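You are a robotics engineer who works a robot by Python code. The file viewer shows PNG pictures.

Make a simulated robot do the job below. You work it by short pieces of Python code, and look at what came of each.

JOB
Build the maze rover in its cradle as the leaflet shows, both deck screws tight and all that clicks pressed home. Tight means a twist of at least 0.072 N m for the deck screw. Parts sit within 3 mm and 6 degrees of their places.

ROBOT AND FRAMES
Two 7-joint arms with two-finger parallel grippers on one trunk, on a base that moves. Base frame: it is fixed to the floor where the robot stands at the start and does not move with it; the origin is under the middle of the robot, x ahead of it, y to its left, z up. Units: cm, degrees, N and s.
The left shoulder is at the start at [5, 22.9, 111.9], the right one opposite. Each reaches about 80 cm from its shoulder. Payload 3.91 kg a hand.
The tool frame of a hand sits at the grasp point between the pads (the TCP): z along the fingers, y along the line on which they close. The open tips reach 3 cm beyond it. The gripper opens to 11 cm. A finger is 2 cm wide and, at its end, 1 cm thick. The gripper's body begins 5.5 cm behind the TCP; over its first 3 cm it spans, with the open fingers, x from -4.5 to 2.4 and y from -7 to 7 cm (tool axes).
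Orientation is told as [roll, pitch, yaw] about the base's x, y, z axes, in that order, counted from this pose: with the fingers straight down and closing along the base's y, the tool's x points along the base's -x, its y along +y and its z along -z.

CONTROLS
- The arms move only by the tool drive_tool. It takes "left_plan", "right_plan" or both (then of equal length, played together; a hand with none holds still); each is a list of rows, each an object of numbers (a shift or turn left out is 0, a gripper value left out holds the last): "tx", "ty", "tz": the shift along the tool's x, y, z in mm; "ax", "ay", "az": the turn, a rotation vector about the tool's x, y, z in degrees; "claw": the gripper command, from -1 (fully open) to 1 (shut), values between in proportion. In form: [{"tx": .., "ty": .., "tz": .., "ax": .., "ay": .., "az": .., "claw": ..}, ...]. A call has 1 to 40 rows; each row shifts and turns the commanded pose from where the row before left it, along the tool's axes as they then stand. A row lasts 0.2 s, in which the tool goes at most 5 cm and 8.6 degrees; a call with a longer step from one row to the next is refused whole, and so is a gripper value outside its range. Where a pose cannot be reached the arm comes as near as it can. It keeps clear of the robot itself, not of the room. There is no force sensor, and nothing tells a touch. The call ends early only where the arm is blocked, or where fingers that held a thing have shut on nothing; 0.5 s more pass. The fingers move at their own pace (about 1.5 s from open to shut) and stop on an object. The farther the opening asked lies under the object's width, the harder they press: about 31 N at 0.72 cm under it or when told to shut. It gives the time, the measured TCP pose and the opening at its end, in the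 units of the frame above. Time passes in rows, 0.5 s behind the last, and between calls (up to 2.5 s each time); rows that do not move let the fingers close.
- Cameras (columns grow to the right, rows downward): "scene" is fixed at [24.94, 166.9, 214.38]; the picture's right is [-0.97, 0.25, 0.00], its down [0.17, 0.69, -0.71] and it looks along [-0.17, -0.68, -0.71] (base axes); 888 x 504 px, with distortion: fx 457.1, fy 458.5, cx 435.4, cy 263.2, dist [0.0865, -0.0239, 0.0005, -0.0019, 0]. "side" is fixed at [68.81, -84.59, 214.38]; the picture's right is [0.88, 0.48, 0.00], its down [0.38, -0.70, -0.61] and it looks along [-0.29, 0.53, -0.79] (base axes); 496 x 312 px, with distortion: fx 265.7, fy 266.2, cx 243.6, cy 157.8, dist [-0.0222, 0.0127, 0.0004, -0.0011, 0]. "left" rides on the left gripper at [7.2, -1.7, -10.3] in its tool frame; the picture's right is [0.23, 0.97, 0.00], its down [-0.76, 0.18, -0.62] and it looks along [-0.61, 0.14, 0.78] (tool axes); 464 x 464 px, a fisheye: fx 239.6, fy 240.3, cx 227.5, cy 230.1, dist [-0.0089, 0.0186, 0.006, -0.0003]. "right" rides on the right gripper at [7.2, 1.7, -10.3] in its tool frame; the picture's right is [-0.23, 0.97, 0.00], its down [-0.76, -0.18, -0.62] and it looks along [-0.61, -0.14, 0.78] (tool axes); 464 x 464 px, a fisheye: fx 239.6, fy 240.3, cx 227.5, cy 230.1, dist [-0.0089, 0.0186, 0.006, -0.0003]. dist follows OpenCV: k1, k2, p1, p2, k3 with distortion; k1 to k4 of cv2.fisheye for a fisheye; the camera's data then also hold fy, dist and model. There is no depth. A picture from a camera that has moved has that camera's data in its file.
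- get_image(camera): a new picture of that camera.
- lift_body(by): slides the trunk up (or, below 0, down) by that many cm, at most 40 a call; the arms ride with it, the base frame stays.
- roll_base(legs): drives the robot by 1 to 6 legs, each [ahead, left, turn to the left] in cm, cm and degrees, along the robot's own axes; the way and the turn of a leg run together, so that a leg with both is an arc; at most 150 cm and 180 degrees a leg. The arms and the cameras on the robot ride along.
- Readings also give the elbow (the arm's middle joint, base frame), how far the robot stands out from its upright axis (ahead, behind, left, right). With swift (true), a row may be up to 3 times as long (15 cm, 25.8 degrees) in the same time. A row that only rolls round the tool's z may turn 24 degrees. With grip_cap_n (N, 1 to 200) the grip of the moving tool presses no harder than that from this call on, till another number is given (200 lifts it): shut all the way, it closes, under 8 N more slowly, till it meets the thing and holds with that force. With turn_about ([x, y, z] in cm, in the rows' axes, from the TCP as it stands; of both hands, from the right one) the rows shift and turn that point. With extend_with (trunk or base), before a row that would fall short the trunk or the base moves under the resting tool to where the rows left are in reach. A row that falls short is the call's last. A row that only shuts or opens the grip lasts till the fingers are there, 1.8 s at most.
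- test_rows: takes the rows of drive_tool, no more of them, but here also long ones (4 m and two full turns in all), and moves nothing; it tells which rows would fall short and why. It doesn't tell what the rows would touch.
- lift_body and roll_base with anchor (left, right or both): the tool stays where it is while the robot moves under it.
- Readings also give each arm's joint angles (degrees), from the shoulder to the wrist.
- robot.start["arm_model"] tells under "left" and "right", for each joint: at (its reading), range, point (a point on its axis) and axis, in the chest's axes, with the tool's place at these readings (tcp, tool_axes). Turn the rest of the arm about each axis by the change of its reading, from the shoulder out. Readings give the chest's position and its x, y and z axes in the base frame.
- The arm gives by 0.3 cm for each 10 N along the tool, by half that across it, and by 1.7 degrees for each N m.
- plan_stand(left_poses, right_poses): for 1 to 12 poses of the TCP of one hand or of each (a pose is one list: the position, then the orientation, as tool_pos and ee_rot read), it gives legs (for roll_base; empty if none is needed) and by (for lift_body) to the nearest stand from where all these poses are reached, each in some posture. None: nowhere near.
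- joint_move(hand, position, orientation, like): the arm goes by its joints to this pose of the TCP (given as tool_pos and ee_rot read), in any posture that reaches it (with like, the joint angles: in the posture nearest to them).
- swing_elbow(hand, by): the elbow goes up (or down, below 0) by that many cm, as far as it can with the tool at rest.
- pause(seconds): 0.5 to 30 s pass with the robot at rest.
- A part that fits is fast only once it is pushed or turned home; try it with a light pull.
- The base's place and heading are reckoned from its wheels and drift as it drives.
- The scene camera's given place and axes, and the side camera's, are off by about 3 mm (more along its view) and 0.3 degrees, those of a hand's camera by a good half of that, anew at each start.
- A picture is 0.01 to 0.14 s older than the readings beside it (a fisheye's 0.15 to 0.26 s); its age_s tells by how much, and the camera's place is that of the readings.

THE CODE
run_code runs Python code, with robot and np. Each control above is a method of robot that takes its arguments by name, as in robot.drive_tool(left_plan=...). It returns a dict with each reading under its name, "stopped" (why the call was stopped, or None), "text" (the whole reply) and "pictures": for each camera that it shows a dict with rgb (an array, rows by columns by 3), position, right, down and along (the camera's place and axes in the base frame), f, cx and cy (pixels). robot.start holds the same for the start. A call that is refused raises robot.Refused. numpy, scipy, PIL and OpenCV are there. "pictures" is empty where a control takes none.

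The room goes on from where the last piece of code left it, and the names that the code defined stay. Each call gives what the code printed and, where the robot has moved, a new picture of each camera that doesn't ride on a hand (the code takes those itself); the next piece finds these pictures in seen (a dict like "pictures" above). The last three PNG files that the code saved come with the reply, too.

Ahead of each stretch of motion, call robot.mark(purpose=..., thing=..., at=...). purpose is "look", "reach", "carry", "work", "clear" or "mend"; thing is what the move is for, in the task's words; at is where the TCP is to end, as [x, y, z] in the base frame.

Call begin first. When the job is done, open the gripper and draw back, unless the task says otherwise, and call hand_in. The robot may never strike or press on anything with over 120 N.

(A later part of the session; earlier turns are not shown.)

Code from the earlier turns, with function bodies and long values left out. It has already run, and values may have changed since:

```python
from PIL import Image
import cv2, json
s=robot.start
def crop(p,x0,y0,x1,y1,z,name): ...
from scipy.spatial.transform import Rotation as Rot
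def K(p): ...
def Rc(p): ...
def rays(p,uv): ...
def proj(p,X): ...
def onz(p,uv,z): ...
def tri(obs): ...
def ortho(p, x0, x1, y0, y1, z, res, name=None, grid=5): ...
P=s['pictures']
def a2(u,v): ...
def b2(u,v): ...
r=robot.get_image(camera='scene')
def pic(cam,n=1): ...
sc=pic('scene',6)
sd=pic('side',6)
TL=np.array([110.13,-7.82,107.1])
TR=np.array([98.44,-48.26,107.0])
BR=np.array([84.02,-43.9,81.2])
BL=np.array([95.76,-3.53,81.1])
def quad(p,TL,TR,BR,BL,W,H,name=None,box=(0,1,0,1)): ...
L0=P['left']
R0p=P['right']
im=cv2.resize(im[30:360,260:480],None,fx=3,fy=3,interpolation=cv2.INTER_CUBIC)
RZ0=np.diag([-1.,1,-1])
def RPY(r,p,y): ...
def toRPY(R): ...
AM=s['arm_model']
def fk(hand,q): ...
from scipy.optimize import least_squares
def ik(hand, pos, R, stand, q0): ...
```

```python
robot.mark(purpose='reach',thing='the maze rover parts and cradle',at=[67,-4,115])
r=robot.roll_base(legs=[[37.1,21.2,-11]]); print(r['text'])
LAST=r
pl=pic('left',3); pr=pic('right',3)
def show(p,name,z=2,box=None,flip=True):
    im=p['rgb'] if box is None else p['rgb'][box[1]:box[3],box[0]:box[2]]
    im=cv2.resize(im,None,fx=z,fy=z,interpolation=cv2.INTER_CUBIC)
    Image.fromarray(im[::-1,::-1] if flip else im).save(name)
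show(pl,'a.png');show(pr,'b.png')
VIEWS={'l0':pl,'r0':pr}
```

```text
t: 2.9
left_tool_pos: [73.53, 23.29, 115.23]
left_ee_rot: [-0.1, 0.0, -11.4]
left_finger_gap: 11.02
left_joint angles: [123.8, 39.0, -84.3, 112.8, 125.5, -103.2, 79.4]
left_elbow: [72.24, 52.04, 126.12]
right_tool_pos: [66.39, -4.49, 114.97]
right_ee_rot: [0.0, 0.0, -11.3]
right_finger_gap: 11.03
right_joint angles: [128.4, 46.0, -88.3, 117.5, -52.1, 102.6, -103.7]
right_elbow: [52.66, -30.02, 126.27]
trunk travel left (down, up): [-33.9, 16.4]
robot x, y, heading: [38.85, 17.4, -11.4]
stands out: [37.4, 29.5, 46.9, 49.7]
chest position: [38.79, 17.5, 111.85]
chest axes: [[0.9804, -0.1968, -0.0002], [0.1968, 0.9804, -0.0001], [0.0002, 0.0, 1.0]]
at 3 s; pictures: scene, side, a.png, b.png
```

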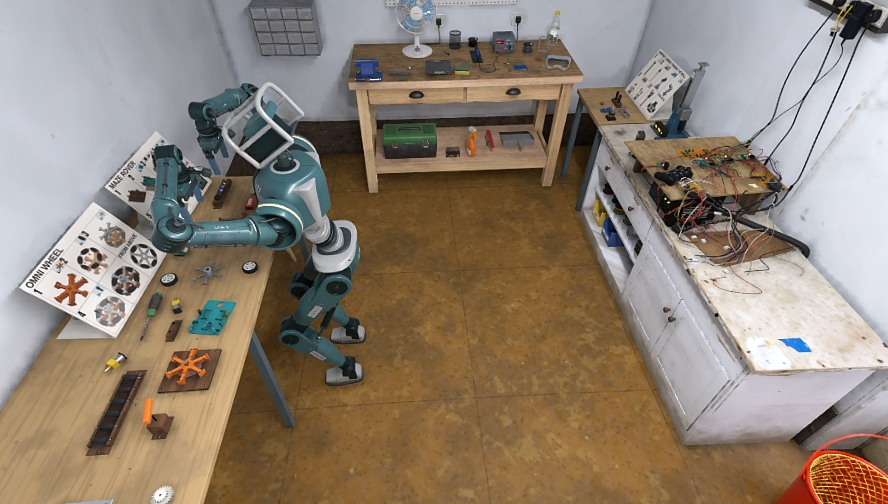

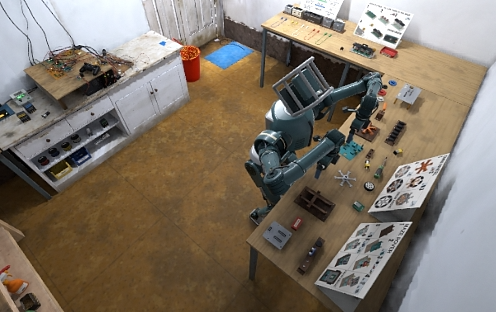

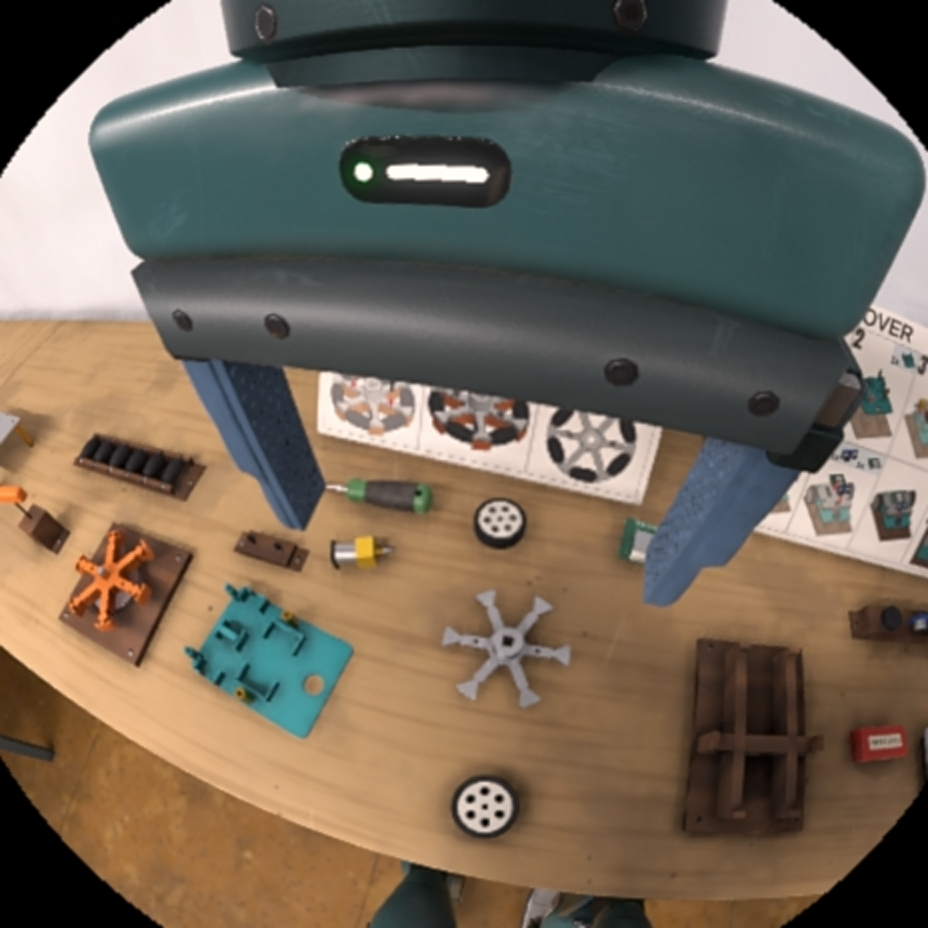

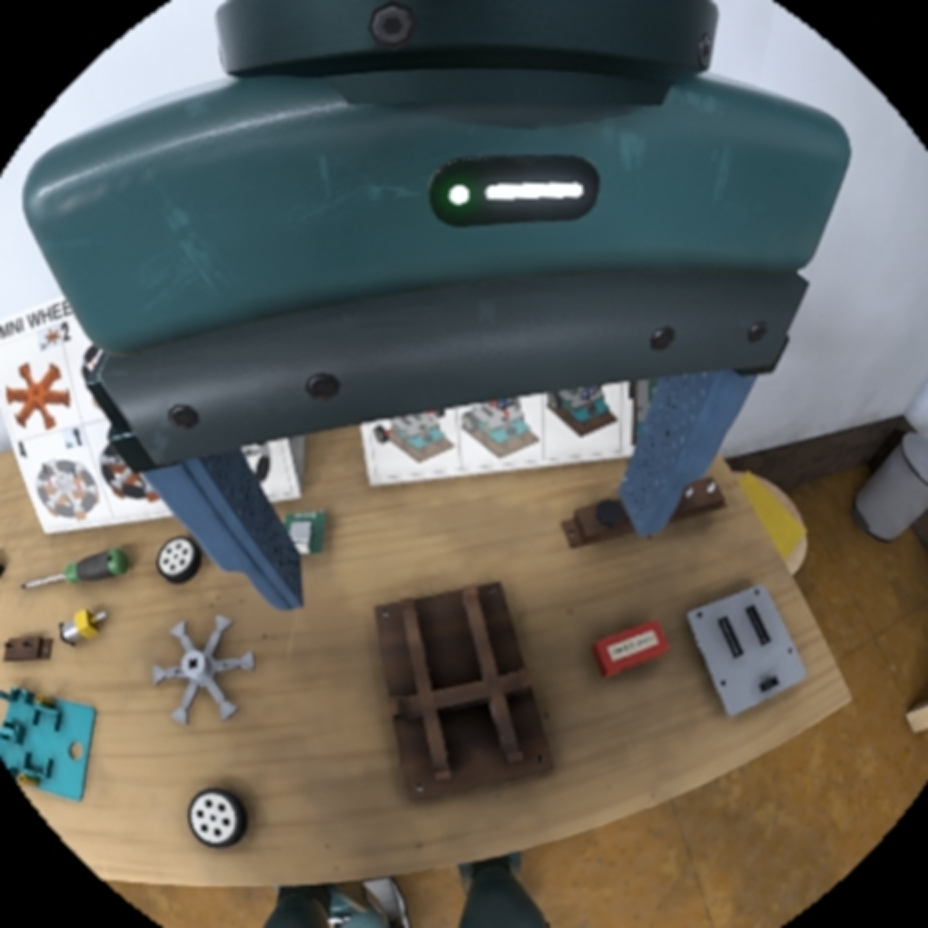

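```python
from scipy.interpolate import PchipInterpolator
from scipy.spatial.transform import Slerp
CMD={h:[np.array(LAST[h+'_tool_pos'],float),RPY(0,0,-11.35)] for h in('left','right')}
CLAW={'left':-1.,'right':-1.}
def gap2claw(g): return float(np.clip(1-2*g/11.0,-1,1))
def plan(hand,wps,v=3.5,w=8.0,ease=True,start=None,n=None):
    """wps: list of (pos,R). returns list of poses, one a row"""
    p0,R0=start or CMD[hand]
    Ps=[np.array(p0,float)]+[np.array(a,float) for a,b in wps]; Rs=[R0]+[b for a,b in wps]
    d=[max(np.linalg.norm(Ps[i+1]-Ps[i])/v,np.degrees(Rot.from_matrix(Rs[i].T@Rs[i+1]).magnitude())/w,1e-3) for i in range(len(wps))]
    t=np.r_[0,np.cumsum(d)]
    fp=PchipInterpolator(t,np.array(Ps)); fr=Slerp(t,Rot.from_matrix(Rs))
    tt=np.linspace(0,t[-1],400); tt[-1]=t[-1]; pp=fp(tt); rr=fr(tt)
    ds=np.maximum(np.linalg.norm(np.diff(pp,axis=0),axis=1)/v,np.degrees((rr[:-1].inv()*rr[1:]).magnitude())/w)+1e-9
    S=np.r_[0,np.cumsum(ds)]
    def prof(m):
        k=np.arange(m); 
        return np.minimum(1,np.minimum((k+1)/2.0,(m-k)/3.0)) if ease else np.ones(m)
    m=1
    while prof(m).sum()<S[-1]-1e-6: m+=1
    if n: m=max(m,n)
    c=np.cumsum(prof(m)); c=c/c[-1]*S[-1]
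    ti=np.clip(np.interp(c,S,tt),0,t[-1])
    return [(fp(x),fr(x).as_matrix()) for x in ti]
def torows(hand,poses,gap=None,start=None):
    p,R=start or CMD[hand]; rows=[]
    for i,(q,Q) in enumerate(poses):
        t=R.T@(q-p)*10; a=Rot.from_matrix(R.T@Q).as_rotvec(degrees=True)
        rows.append(dict(zip(('tx','ty','tz','ax','ay','az'),[float(x) for x in np.r_[t,a]]))); p,R=q,Q
    if gap is not None:
        if isinstance(gap,dict):
            for i,g in gap.items(): rows[i]['claw']=gap2claw(g)
        else: rows[0]['claw']=gap2claw(gap)
    return rows
LOG=[]
def report(r,hands=('left','right')):
    print('t',r['t'],'stopped:',r['stopped'],'chest',r['chest position'])
    for h in hands:
        print(h,'pos',r[h+'_tool_pos'],'rot',r[h+'_ee_rot'],'gap',r[h+'_finger_gap'],'| meas-cmd',np.round(np.array(r[h+'_tool_pos'])-CMD[h][0],2),np.round(Rot.from_matrix(RPY(*r[h+'_ee_rot'])@CMD[h][1].T).as_rotvec(degrees=True),1),'q',r[h+'_joint angles'])
    ex=[l for l in r['text'].split('\n') if l.split(':')[0] not in s]
    if ex: print(ex)
def run(left=None,right=None,lgap=None,rgap=None,quiet=False,**kw):
    global LAST
    d={'left':left,'right':right}; g={'left':lgap,'right':rgap}
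    hs=[h for h in d if d[h] is not None]; n=max(len(d[h]) for h in hs)
    args={}
    for h in hs:
        d[h]=list(d[h])+[d[h][-1]]*(n-len(d[h])); args[h+'_plan']=torows(h,d[h],g[h])
    r=robot.drive_tool(**args,**kw); LAST=r
    for h in hs: CMD[h]=[np.array(d[h][-1][0]),d[h][-1][1]]
    LOG.append(({h:(CMD[h][0].copy(),CMD[h][1].copy()) for h in CMD},{k:v for k,v in r.items() if k!='pictures'}))
    if not quiet or r['stopped']: report(r,hs)
    return r
def test(hand,wps,**kw):
    poses=[(np.array(a,float),b) for a,b in wps]
    print(robot.test_rows(**{hand+'_plan':torows(hand,poses)},**kw)['text'])
def grip(hand,gap,**kw):
    return run(**{hand:[tuple(CMD[hand])],hand[0]+'gap':gap},**kw)
CAMT={'left':np.array([7.2,-1.7,-10.3]),'right':np.array([7.2,1.7,-10.3])}
CAMR={}
for h,p in(('left',pl),('right',pr)):
    R=RPY(*LAST[h+'_ee_rot']); print(h,R.T@(p['position']-LAST[h+'_tool_pos']),'\n',(R.T@Rc(p)).T); CAMR[h]=R.T@Rc(p)
    R=RPY(*s[h+'_ee_rot']); print(R.T@(P[h]['position']-s[h+'_tool_pos']),'\n',(R.T@Rc(P[h])).T)
def simcam(hand,pos,R,base):
    p=dict(base); p['position']=np.array(pos)+R@CAMT[hand]; M=R@CAMR[hand]; p['right'],p['down'],p['along']=M.T; return p
ims=[]
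for cam,rp in [((76,-23,106),(0,-55,-16)),((77,-26,106),(0,-60,-16)),((75,-24,103),(0,-68,-16)),((78,-25,110),(0,-50,-16))]:
    R=RPY(*rp); pos=np.array(cam)-R@CAMT['right']; print(pos)
    a=quad(simcam('right',pos,R,pr),TL,TR,BR,BL,504,356); b=quad(sc,TL,TR,BR,BL,504,356)
    ims.append((a*.6+b*.4).astype(np.uint8))
Image.fromarray(np.vstack([np.hstack(ims[:2]),np.hstack(ims[2:])])).save('a.png')
```

```text
left [  7.2108427   -1.49226827 -10.25741112] 
 [[ 2.27292662e-01  9.73826168e-01 -8.00310933e-04]
 [-7.61701872e-01  1.77270331e-01 -6.23205815e-01]
 [-6.06752259e-01  1.42259707e-01  7.82057460e-01]]
[  7.17709182  -1.67252893 -10.13      ] 
 [[ 0.22890213  0.97344857  0.00130456]
 [-0.76077214  0.17972797 -0.62363739]
 [-0.6073134   0.14175945  0.78171267]]
right [  7.17557412   1.81924052 -10.29      ] 
 [[-2.27653089e-01  9.73742257e-01 -2.96925135e-04]
 [-7.61940713e-01 -1.78325451e-01 -6.22612547e-01]
 [-6.06317096e-01 -1.41513431e-01  7.82530209e-01]]
[  7.27         1.78783456 -10.2168952 ] 
 [[-0.22780681  0.97370408  0.00210531]
 [-0.76151932 -0.17681604 -0.62355787]
 [-0.60678859 -0.14365397  0.78177436]]
[ 87.61160799 -28.09808405 105.99005742]
[ 88.5664722  -31.08514157 107.08538291]
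[ 86.30414342 -29.00992001 105.81727584]
[ 89.56480623 -30.08466386 108.89480761]
at 3 s; pictures: a.png
```

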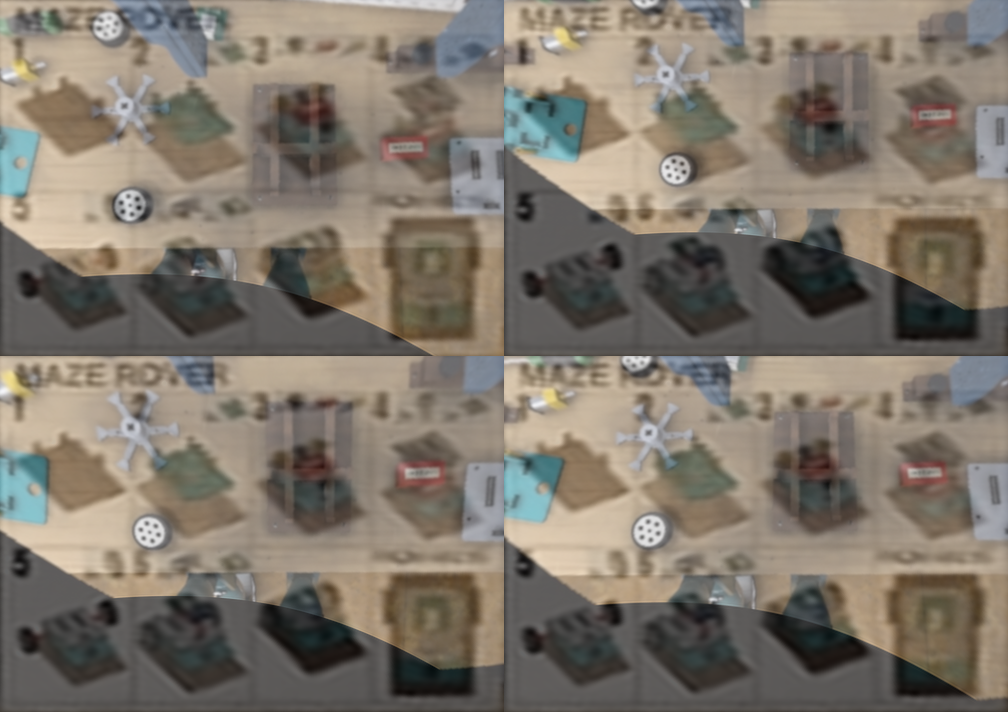

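```python
Rv=RPY(0,-48,-12); pv=np.array((78.5,-27,107.5))-Rv@CAMT['right']
test('right',[(pv,Rv)]); test('left',[((78,46,95),RPY(0,0,71))])
```

```text
every row is in reach
every row is in reach
at 3 s; pictures: scene, side
```

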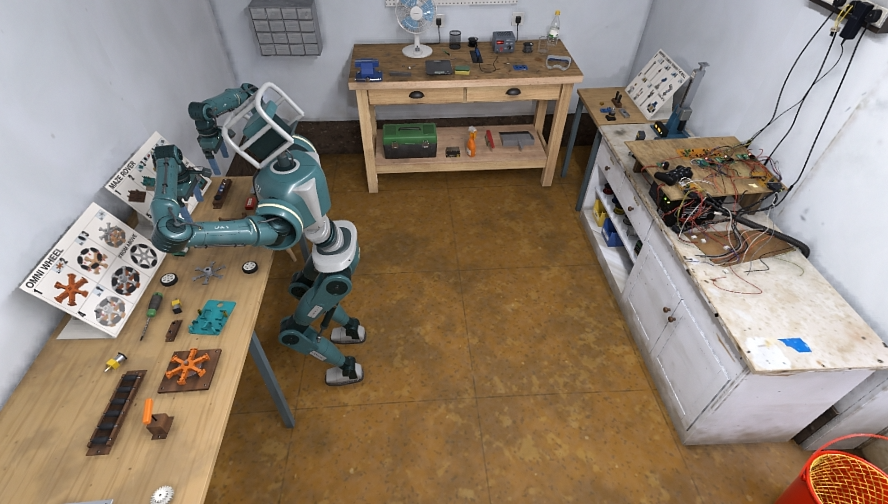

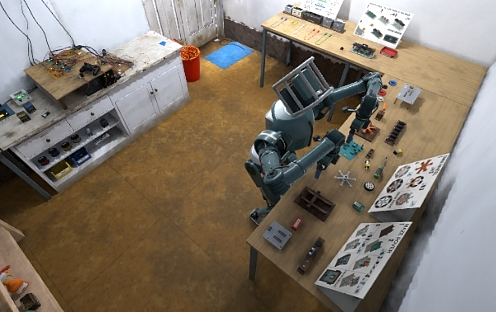

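```python
robot.mark(purpose='look',thing='the leaflet',at=[float(x) for x in pv])
a=plan('left',[((79,48,96),RPY(0,0,71))]); b=plan('right',[(pv,Rv)],n=len(a))
r=run(a,b); print(list(r['pictures']))
def look(hand,name,n=6):
    p=pic(hand,n); p['cmd']=(CMD[hand][0].copy(),CMD[hand][1].copy()); p['hand']=hand; p['meas']=(np.array(LAST[hand+'_tool_pos']),RPY(*LAST[hand+'_ee_rot'])); p['gap']=LAST[hand+'_finger_gap']
    VIEWS[name]=p; R=p['cmd'][1]
    print(name,'cam in cmd frame',np.round(R.T@(p['position']-p['cmd'][0]),2),'rot',np.round(Rot.from_matrix(Rc(p)@(R@CAMR[hand]).T).as_rotvec(degrees=True),2))
    return p
pl=look('left','l1'); pr=look('right','r1')
show(pl,'a.png');show(pr,'b.png')
quad(pr,TL,TR,BR,BL,1680,713,'c.png',box=(0,1,0,.6));
```

```text
t 5.9 stopped: None chest [38.91, 17.52, 111.83]
left pos [79.0, 48.16, 95.93] rot [-0.2, 0.2, 70.9] gap 11.02 | meas-cmd [ 0.    0.16 -0.07] [-0.3 -0.1 -0.1] q [107.5, 88.5, -101.4, 124.0, 93.8, -94.6, 117.9]
right pos [90.4, -31.34, 106.0] rot [-0.2, -47.9, -12.0] gap 11.03 | meas-cmd [ 0.05 -0.08  0.04] [-0.1  0.1 -0.1] q [105.6, 65.6, -97.9, 95.2, -110.2, 55.3, -142.4]
["left joints allow a turn about the tool's z of: [290.0, -50.0]", "right joints allow a turn about the tool's z of: [320.0, -30.0]"]
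[]
l1 cam in cmd frame [  7.11  -1.59 -10.12] rot [-0.09 -0.18 -0.1 ]
r1 cam in cmd frame [  7.13   1.86 -10.19] rot [-0.18  0.03 -0.15]
at 6 s; pictures: scene, side, a.png, b.png, c.png
```

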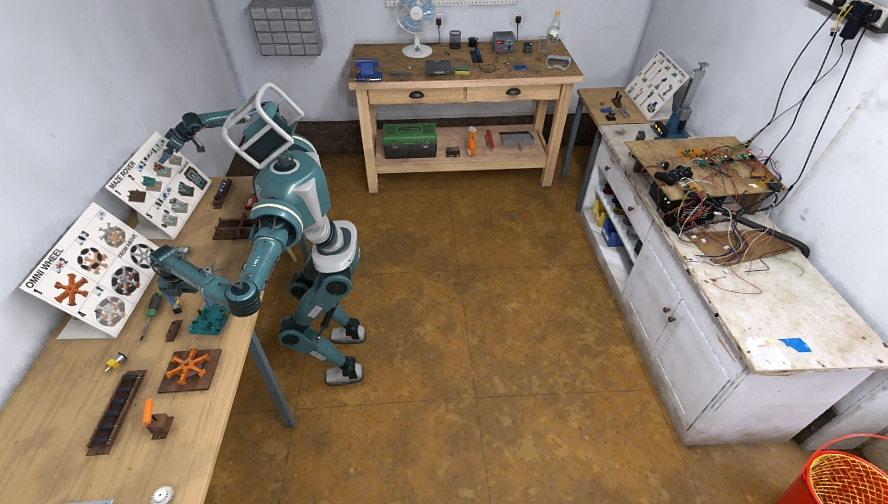

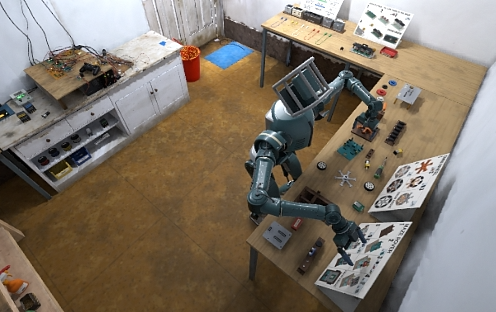

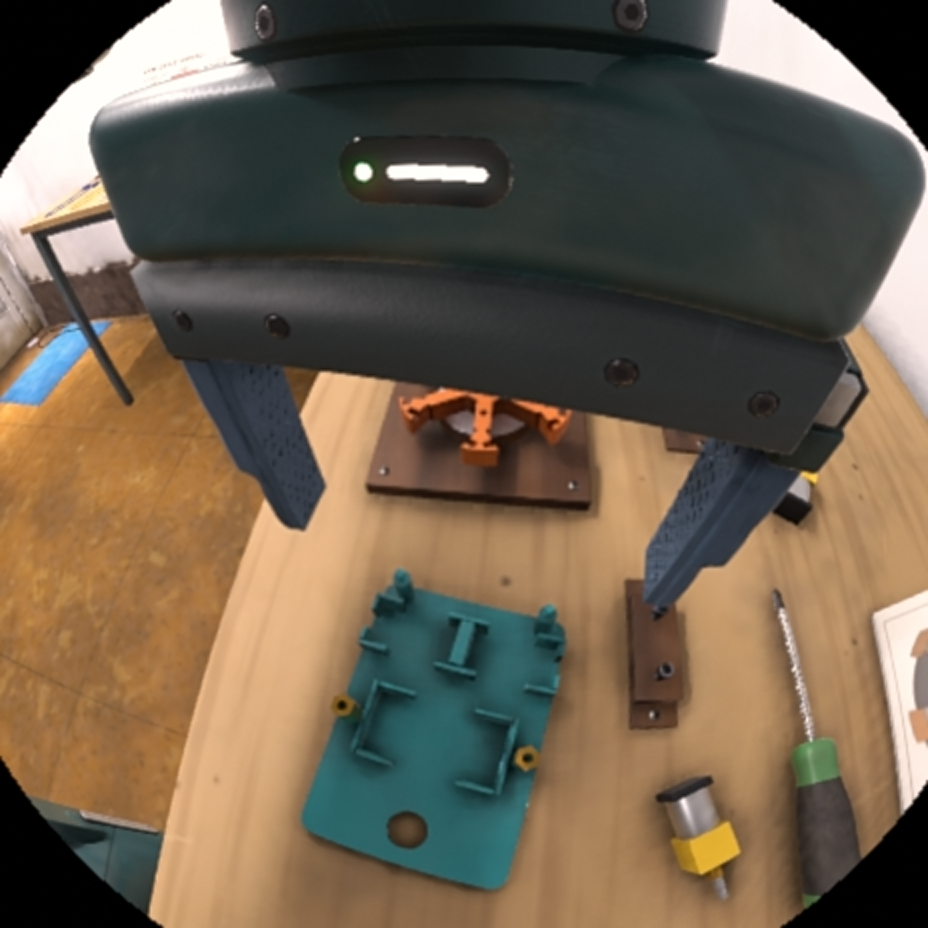

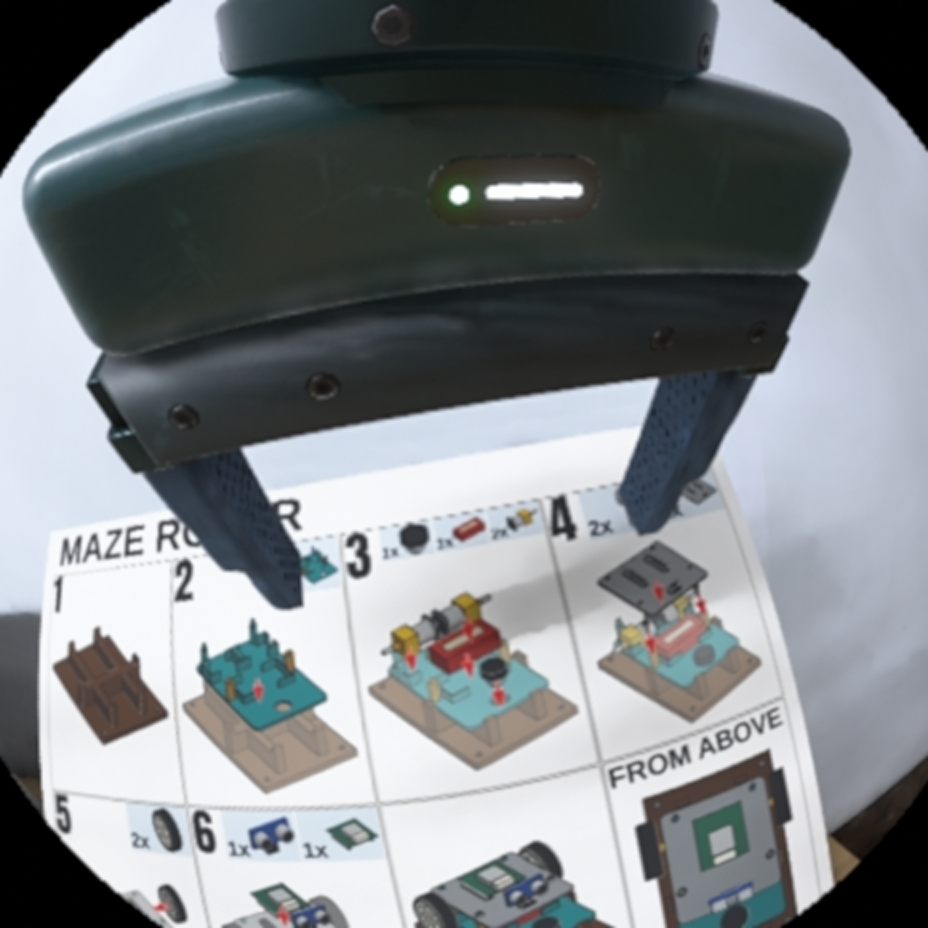

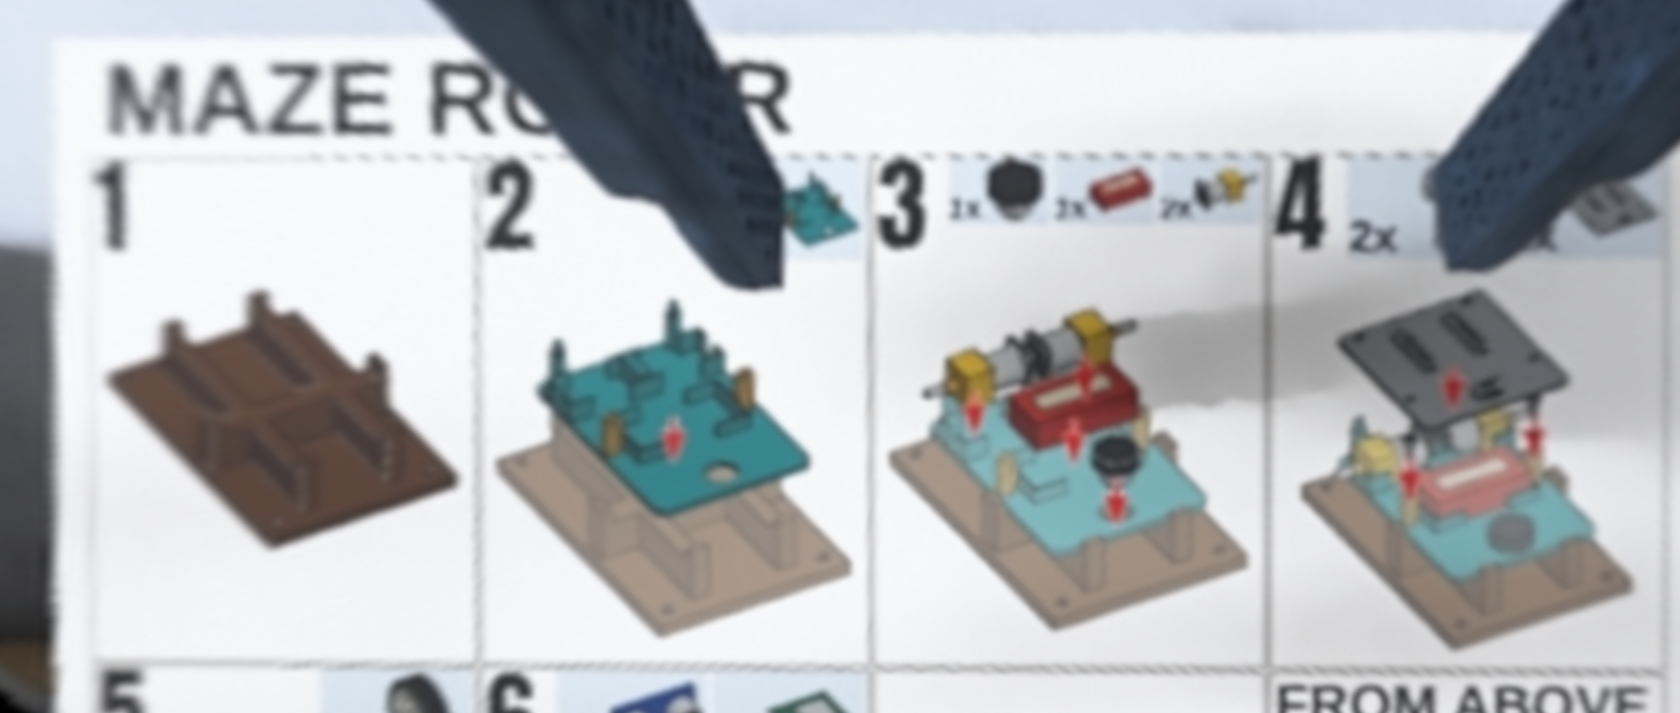

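```python
Rv=RPY(0,-30,-12); pv=np.array((75.5,-26,100))-Rv@CAMT['right']; print(pv)
robot.mark(purpose='look',thing='the leaflet',at=[float(x) for x in pv])
r=run(None,plan('right',[(pv,Rv)]))
pr=look('right','r2')
show(pr,'b.png')
quad(pr,TL,TR,BR,BL,1764,653,'c.png',box=(0,1.05,.5,1.05));
quad(VIEWS['r1'],TL,TR,BR,BL,1680,1070,'a.png',box=(.5,1.0,.12,.57));
```

```text
[ 86.2831351  -30.03000513  94.67993834]
t 7.3 stopped: None chest [38.85, 17.39, 111.94]
right pos [86.21, -30.22, 94.65] rot [0.3, -30.1, -12.4] gap 11.03 | meas-cmd [-0.07 -0.19 -0.03] [ 0.2 -0.2 -0.2] q [98.5, 65.8, -102.8, 96.3, -104.3, 59.2, -143.7]
["right joints allow a turn about the tool's z of: [320.0, -30.0]"]
r2 cam in cmd frame [  7.26   1.73 -10.11] rot [ 0.14 -0.22 -0.17]
at 7 s; pictures: scene, side, b.png, c.png, a.png
```

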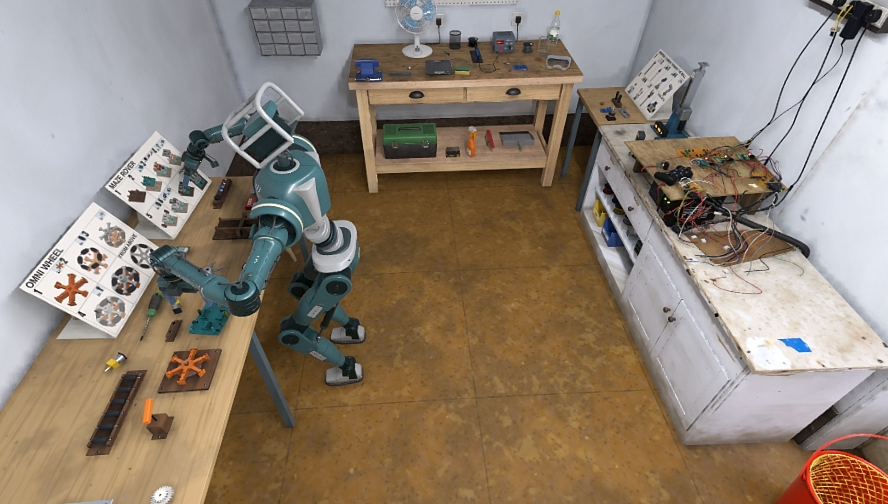

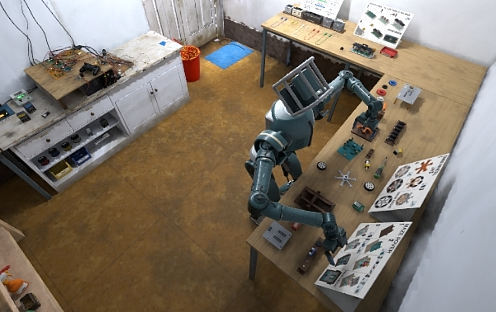

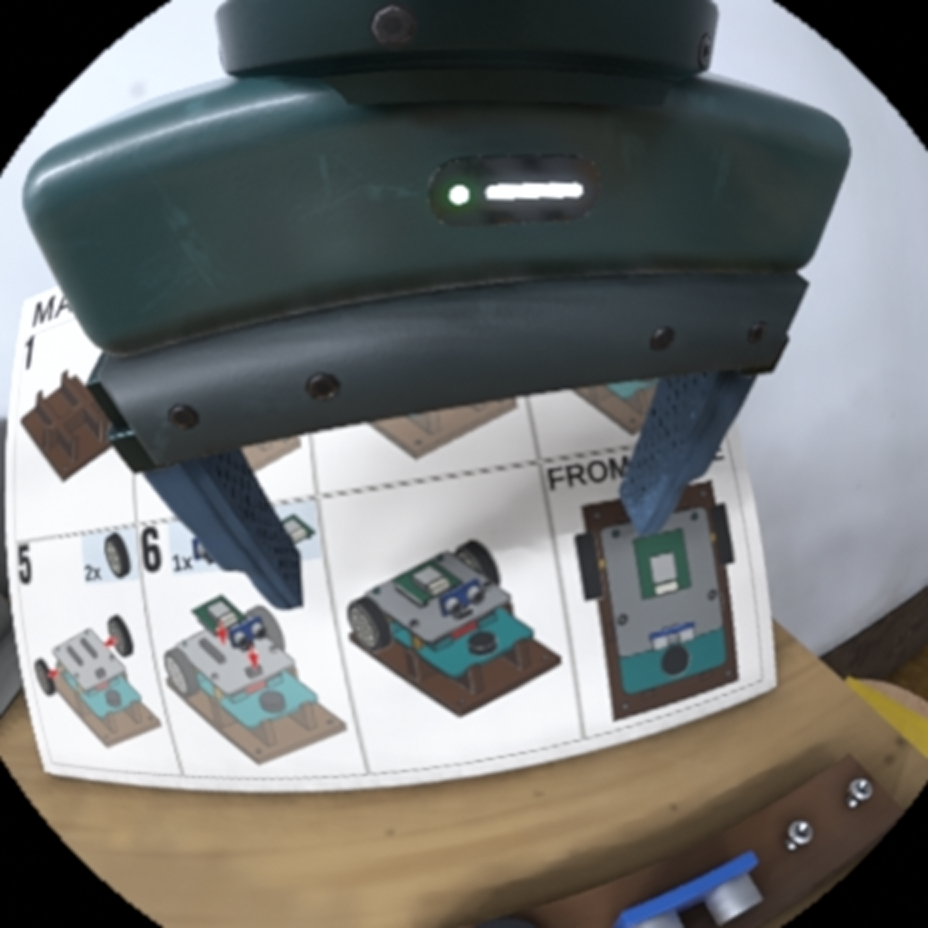

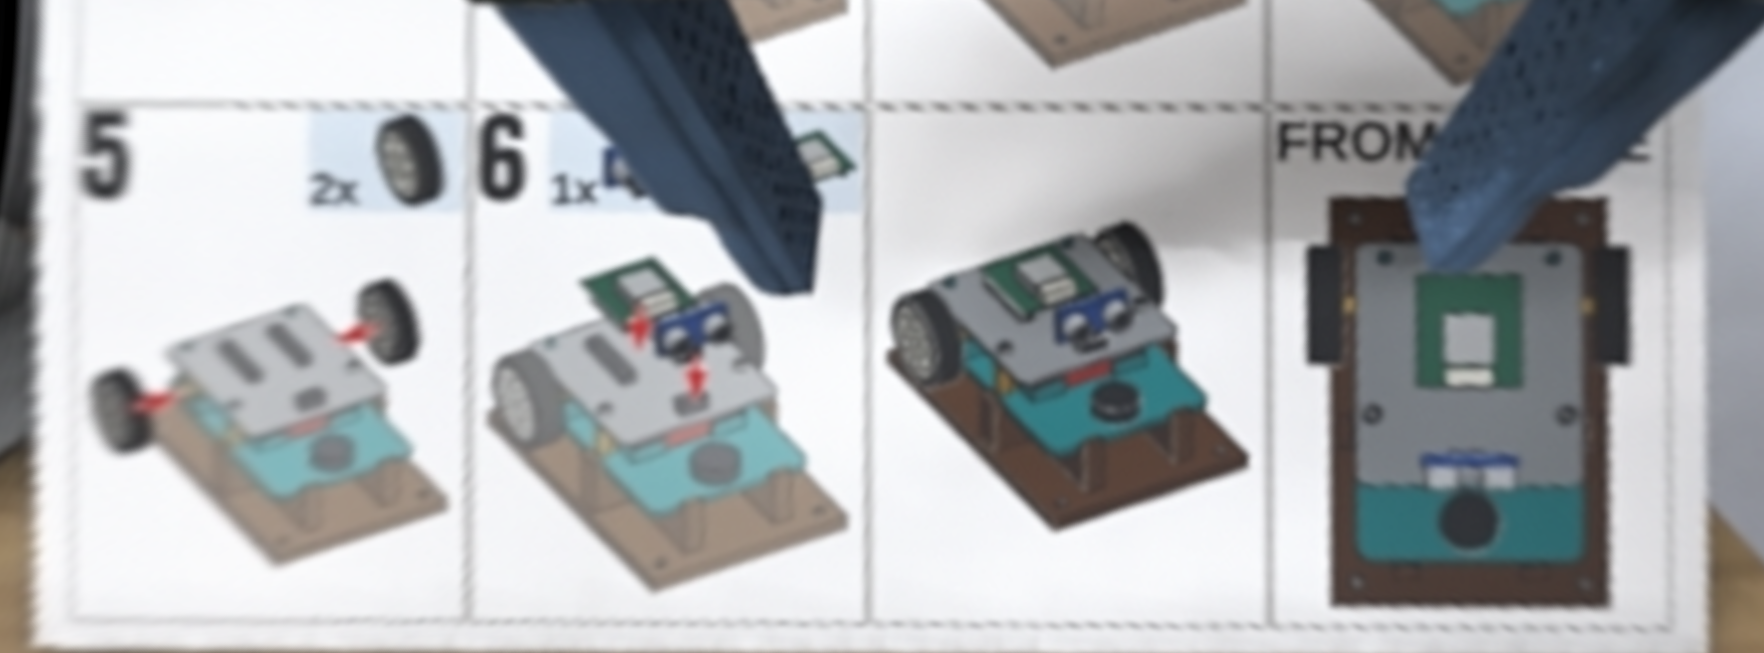

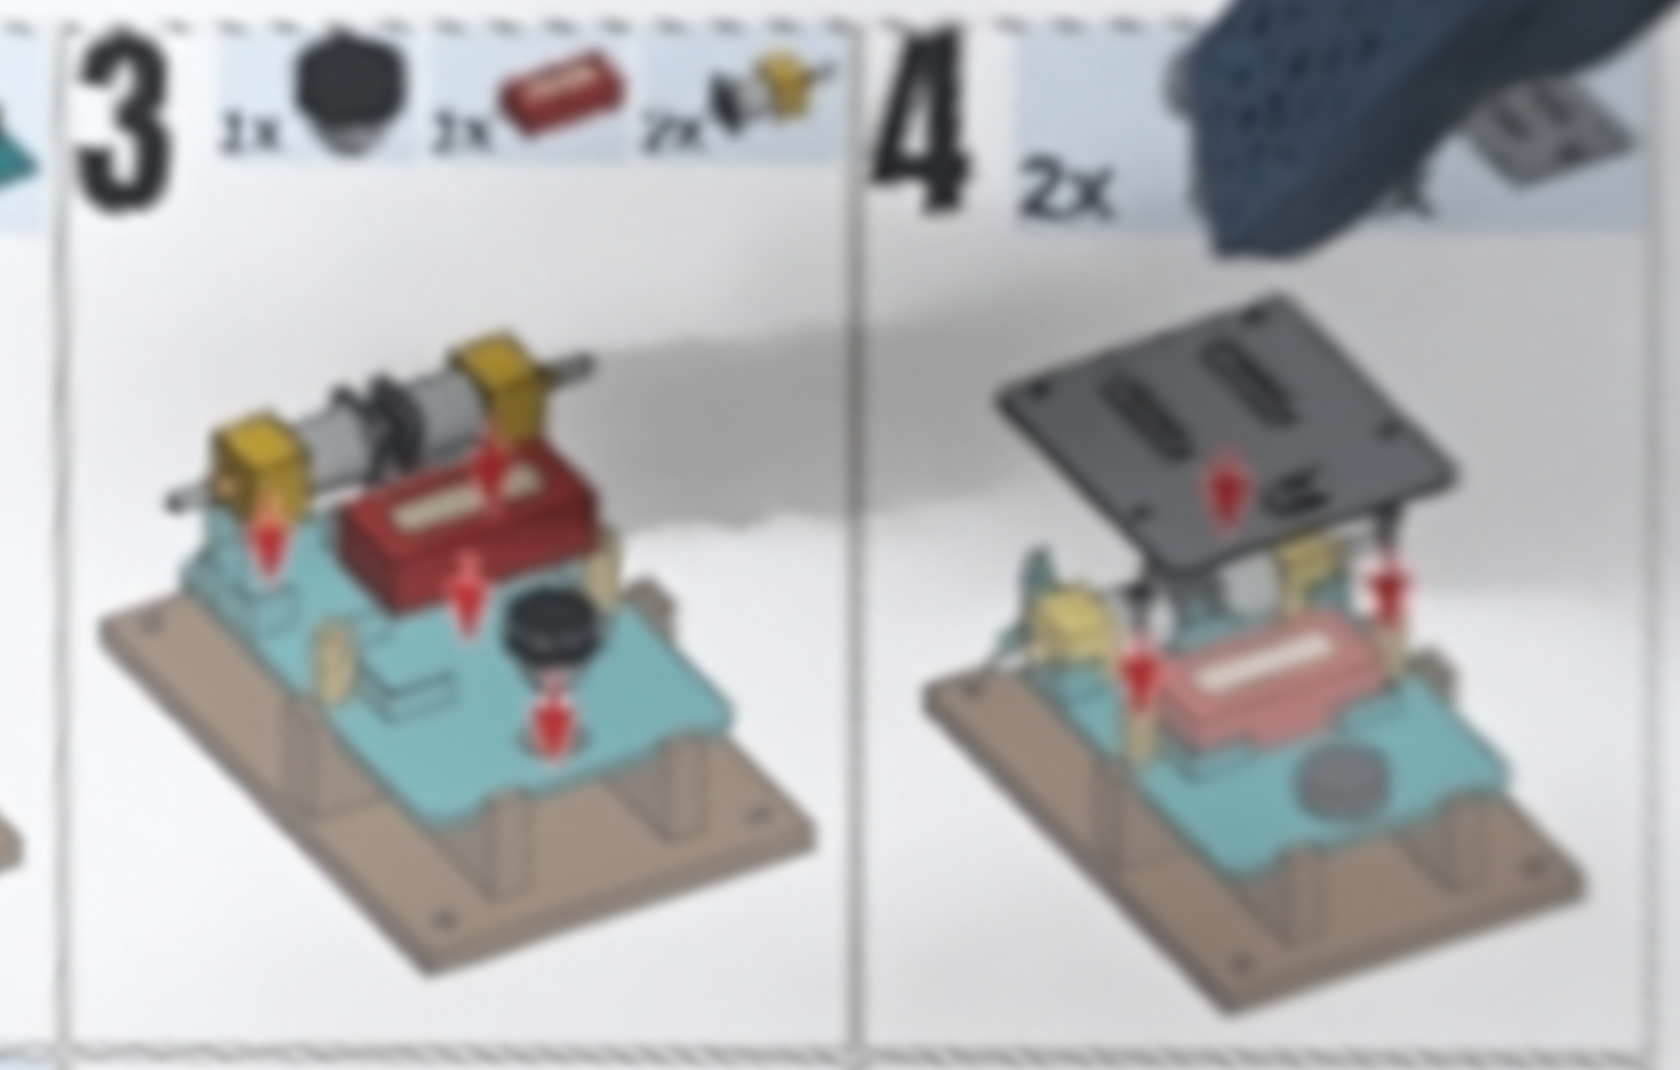

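```python
def zoom(p,box,z,name=None,pts=None,lines=None,gain=1.0,gam=1.0,step=10):
    """box in FLIPPED native pixel coords (u'=463-u); axes labelled in flipped coords"""
    x0,y0,x1,y1=[int(round(b)) for b in box]; H,W=p['rgb'].shape[:2]
    fl=p['model']=='fisheye'
    src=p['rgb'][::-1,::-1] if fl else p['rgb']
    src=np.pad(src,((100,100),(100,100),(0,0)))
    im=src[y0+100:y1+100,x0+100:x1+100].astype(np.float32)/255
    im=cv2.resize(im,None,fx=z,fy=z,interpolation=cv2.INTER_CUBIC)
    im=np.ascontiguousarray((np.clip(np.clip(im,0,1)**gam*gain,0,1)*255).astype(np.uint8))
    def f(X):
        uv=proj(p,X)
        if fl: uv=463-uv
        return (uv-[x0,y0]+.5)*z-.5
    for x in range(-(-x0//step)*step,x1,step):
        c=int((x-x0+.5)*z); cv2.line(im,(c,0),(c,8),(255,255,0),1); cv2.putText(im,str(x),(c-12,20),0,.4,(255,255,0),1)
    for y in range(-(-y0//step)*step,y1,step):
        c=int((y-y0+.5)*z); cv2.line(im,(0,c),(8,c),(255,255,0),1); cv2.putText(im,str(y),(10,c+4),0,.4,(255,255,0),1)
    cols=[(255,0,0),(0,255,0),(255,0,255),(255,255,0),(0,128,255)]
    if pts is not None:
        for X in np.array(pts).reshape(-1,3):
            u=f(X); cv2.circle(im,tuple((u*16).astype(int)),32,(255,0,0),-1,cv2.LINE_AA,4)
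    if lines is not None:
        if not isinstance(lines,dict): lines={0:lines}
        for ci,ls in lines.items():
            for l in ls:
                l=np.array(l,float); l=np.concatenate([np.linspace(l[i],l[i+1],8 if len(l)<12 else 2) for i in range(len(l)-1)])
                cv2.polylines(im,[np.clip(f(l)*16,-1e6,1e6).astype(np.int32)],False,cols[ci],1,cv2.LINE_AA,4)
    if name: Image.fromarray(im).save(name)
    return im
def zp(box,z,u,v):  # zoomed-picture pixel -> native pixel (fisheye)
    return 463-np.array([box[0]+(u+.5)/z-.5,box[1]+(v+.5)/z-.5])
zoom(VIEWS['r2'],(300,370,450,464),9,'a.png')
zoom(VIEWS['l1'],(140,275,300,455),7,'b.png')
zoom(VIEWS['r0'],(175,280,295,410),9,'c.png',gain=1.6,gam=.8);
```

```text
at 7 s; pictures: a.png, b.png, c.png
```

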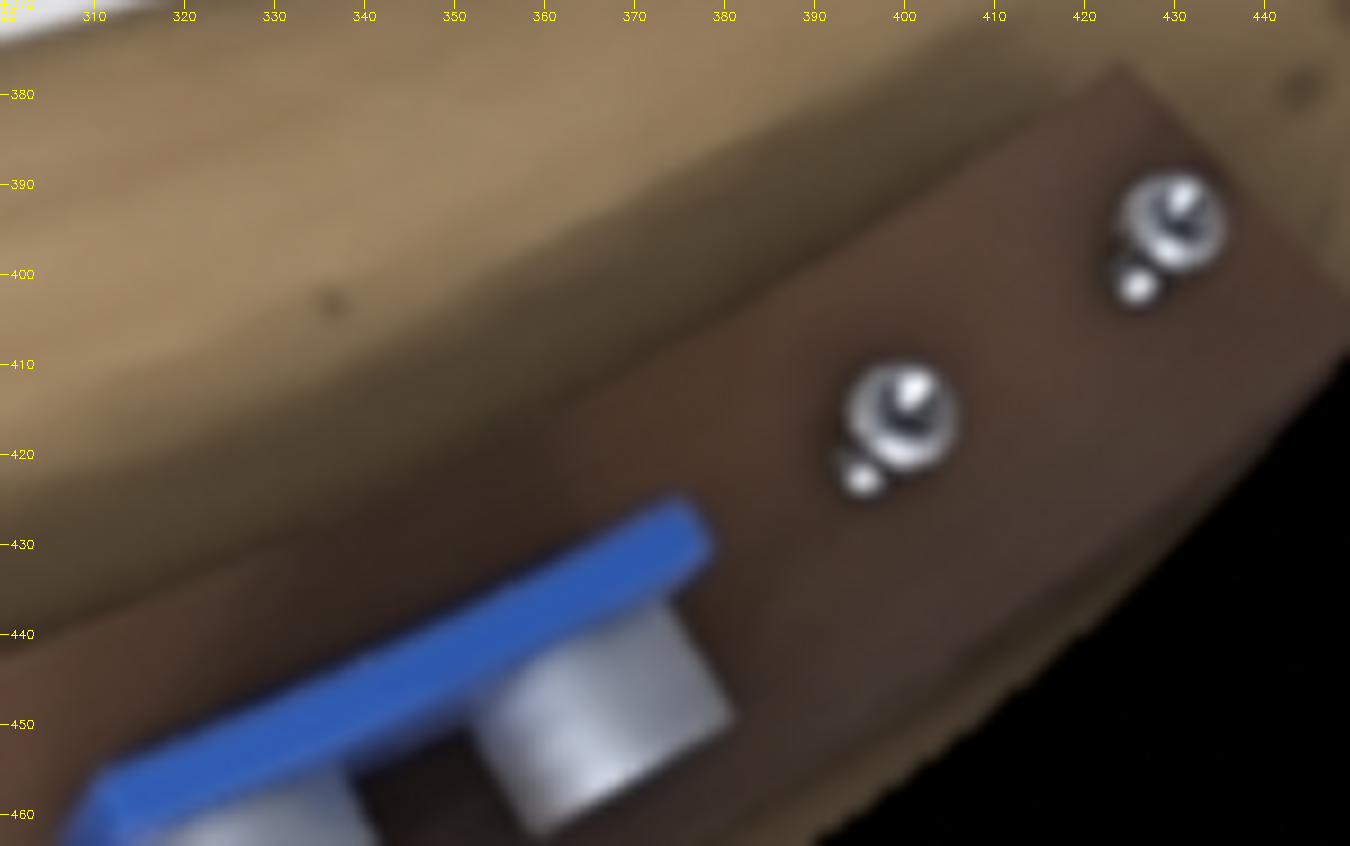

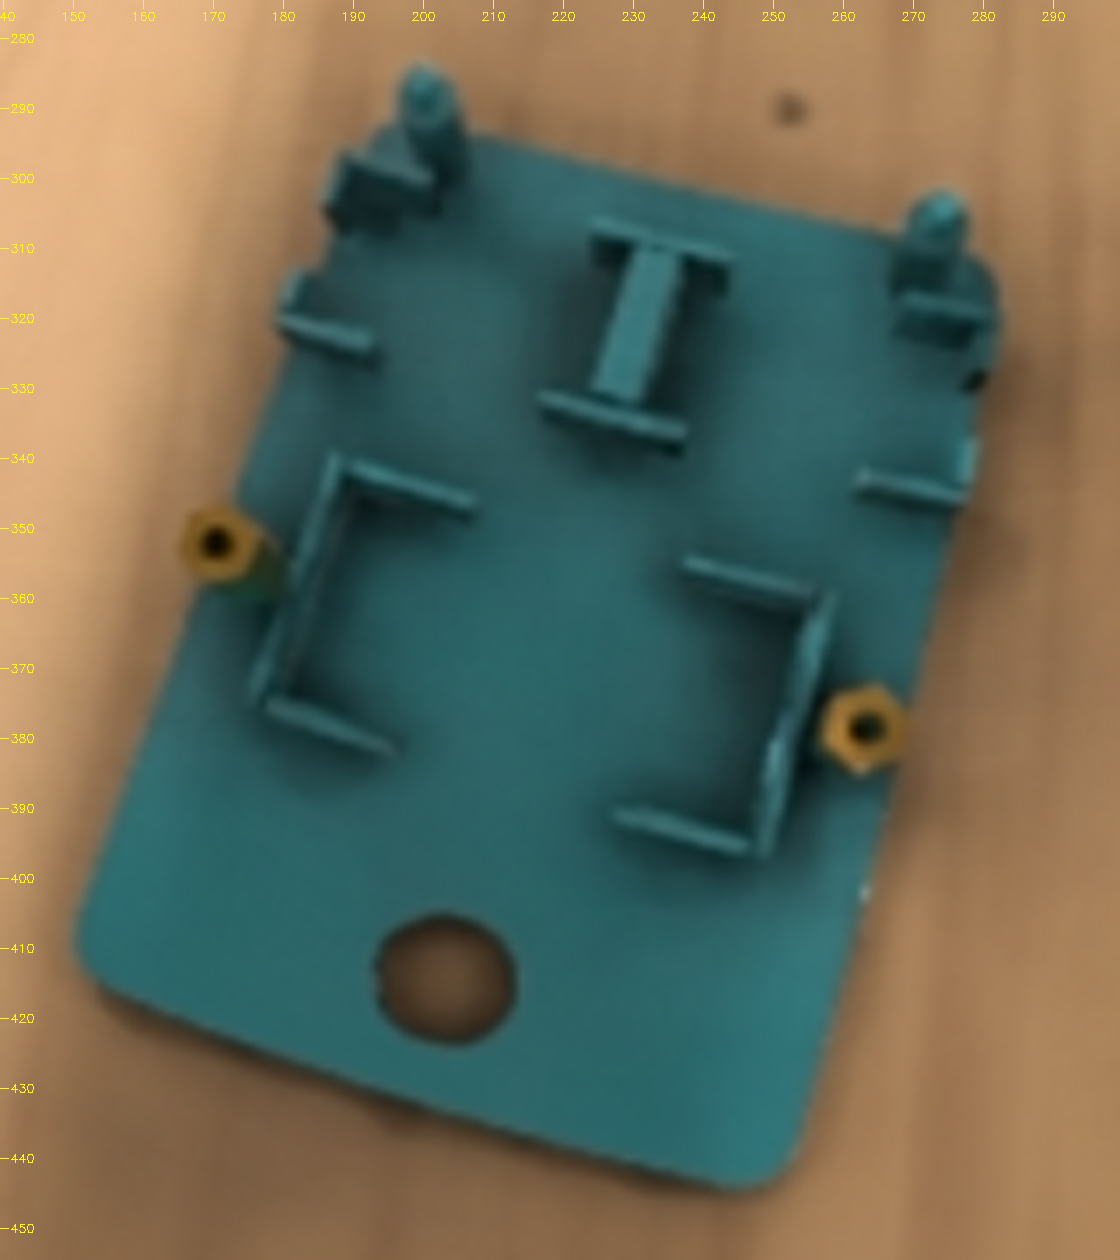

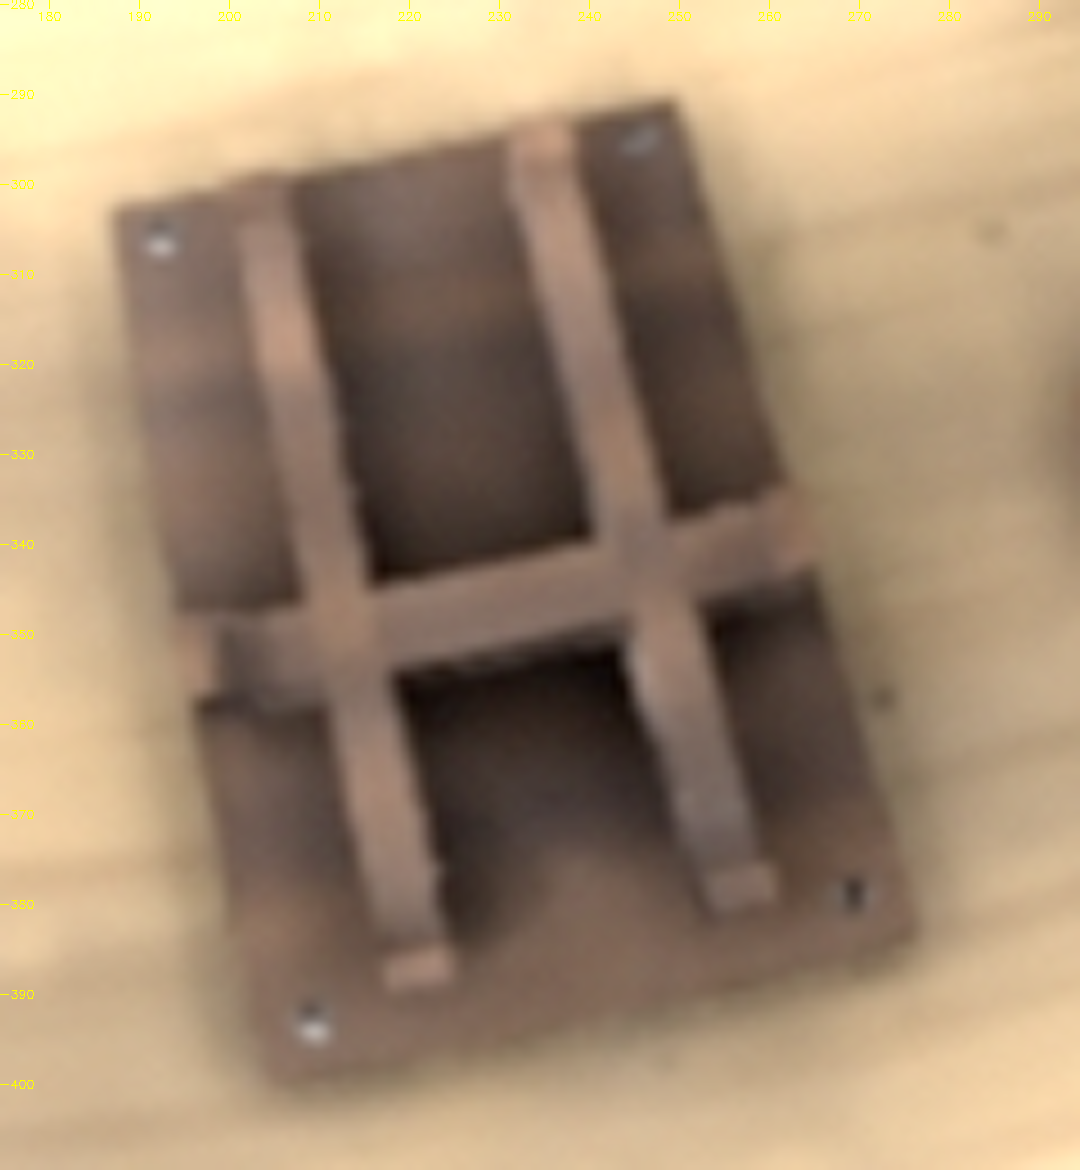

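```python
def nominalR(h):
    sg=1 if h=='left' else -1
    al=np.array([-0.6067,0.1423*sg,0.7821]); al/=np.linalg.norm(al)
    ri=np.cross(al,[0,0,1.]); ri/=np.linalg.norm(ri); dn=np.cross(al,ri)
    return np.array([ri,dn,al]).T
for h in CAMR: CAMR[h]=nominalR(h); print(CAMR[h].T)
def toolcam(p,h,dt=(0,0,0),dr=(0,0,0)):
    q=dict(p); q['position']=CAMT[h]+dt; q['right'],q['down'],q['along']=(Rot.from_rotvec(dr,degrees=True).as_matrix()@CAMR[h]).T; return q
def fingerlines(g=11.02):
    L=[]
    for sg in(1,-1):
        y=sg*g/2
        L.append([(1,y,-5),(1,y,3),(-1,y,3),(-1,y,-5)]); L.append([(1,y,3),(1,y+sg,3),(1,y+sg,0)]); L.append([(1,y,0),(-1,y,0)])
    return L
a=zoom(toolcam(VIEWS['l1'],'left'),(85,170,185,280),8,lines=fingerlines(),gam=.6)
b=zoom(toolcam(VIEWS['l1'],'left'),(305,205,405,315),8,lines=fingerlines(),gam=.6)
Image.fromarray(np.hstack([a,b])).save('a.png')
a=zoom(toolcam(VIEWS['r2'],'right'),(65,210,165,320),8,lines=fingerlines(),gam=.6)
b=zoom(toolcam(VIEWS['r2'],'right'),(290,170,390,280),8,lines=fingerlines(),gam=.6)
Image.fromarray(np.hstack([a,b])).save('b.png')
```

```text
[[ 0.22835057  0.97357897 -0.        ]
 [-0.76143056  0.17859167 -0.6231601 ]
 [-0.60669557  0.14229896  0.78209429]]
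[[-0.22835057  0.97357897  0.        ]
 [-0.76143056 -0.17859167 -0.6231601 ]
 [-0.60669557 -0.14229896  0.78209429]]
at 7 s; pictures: a.png, b.png
```

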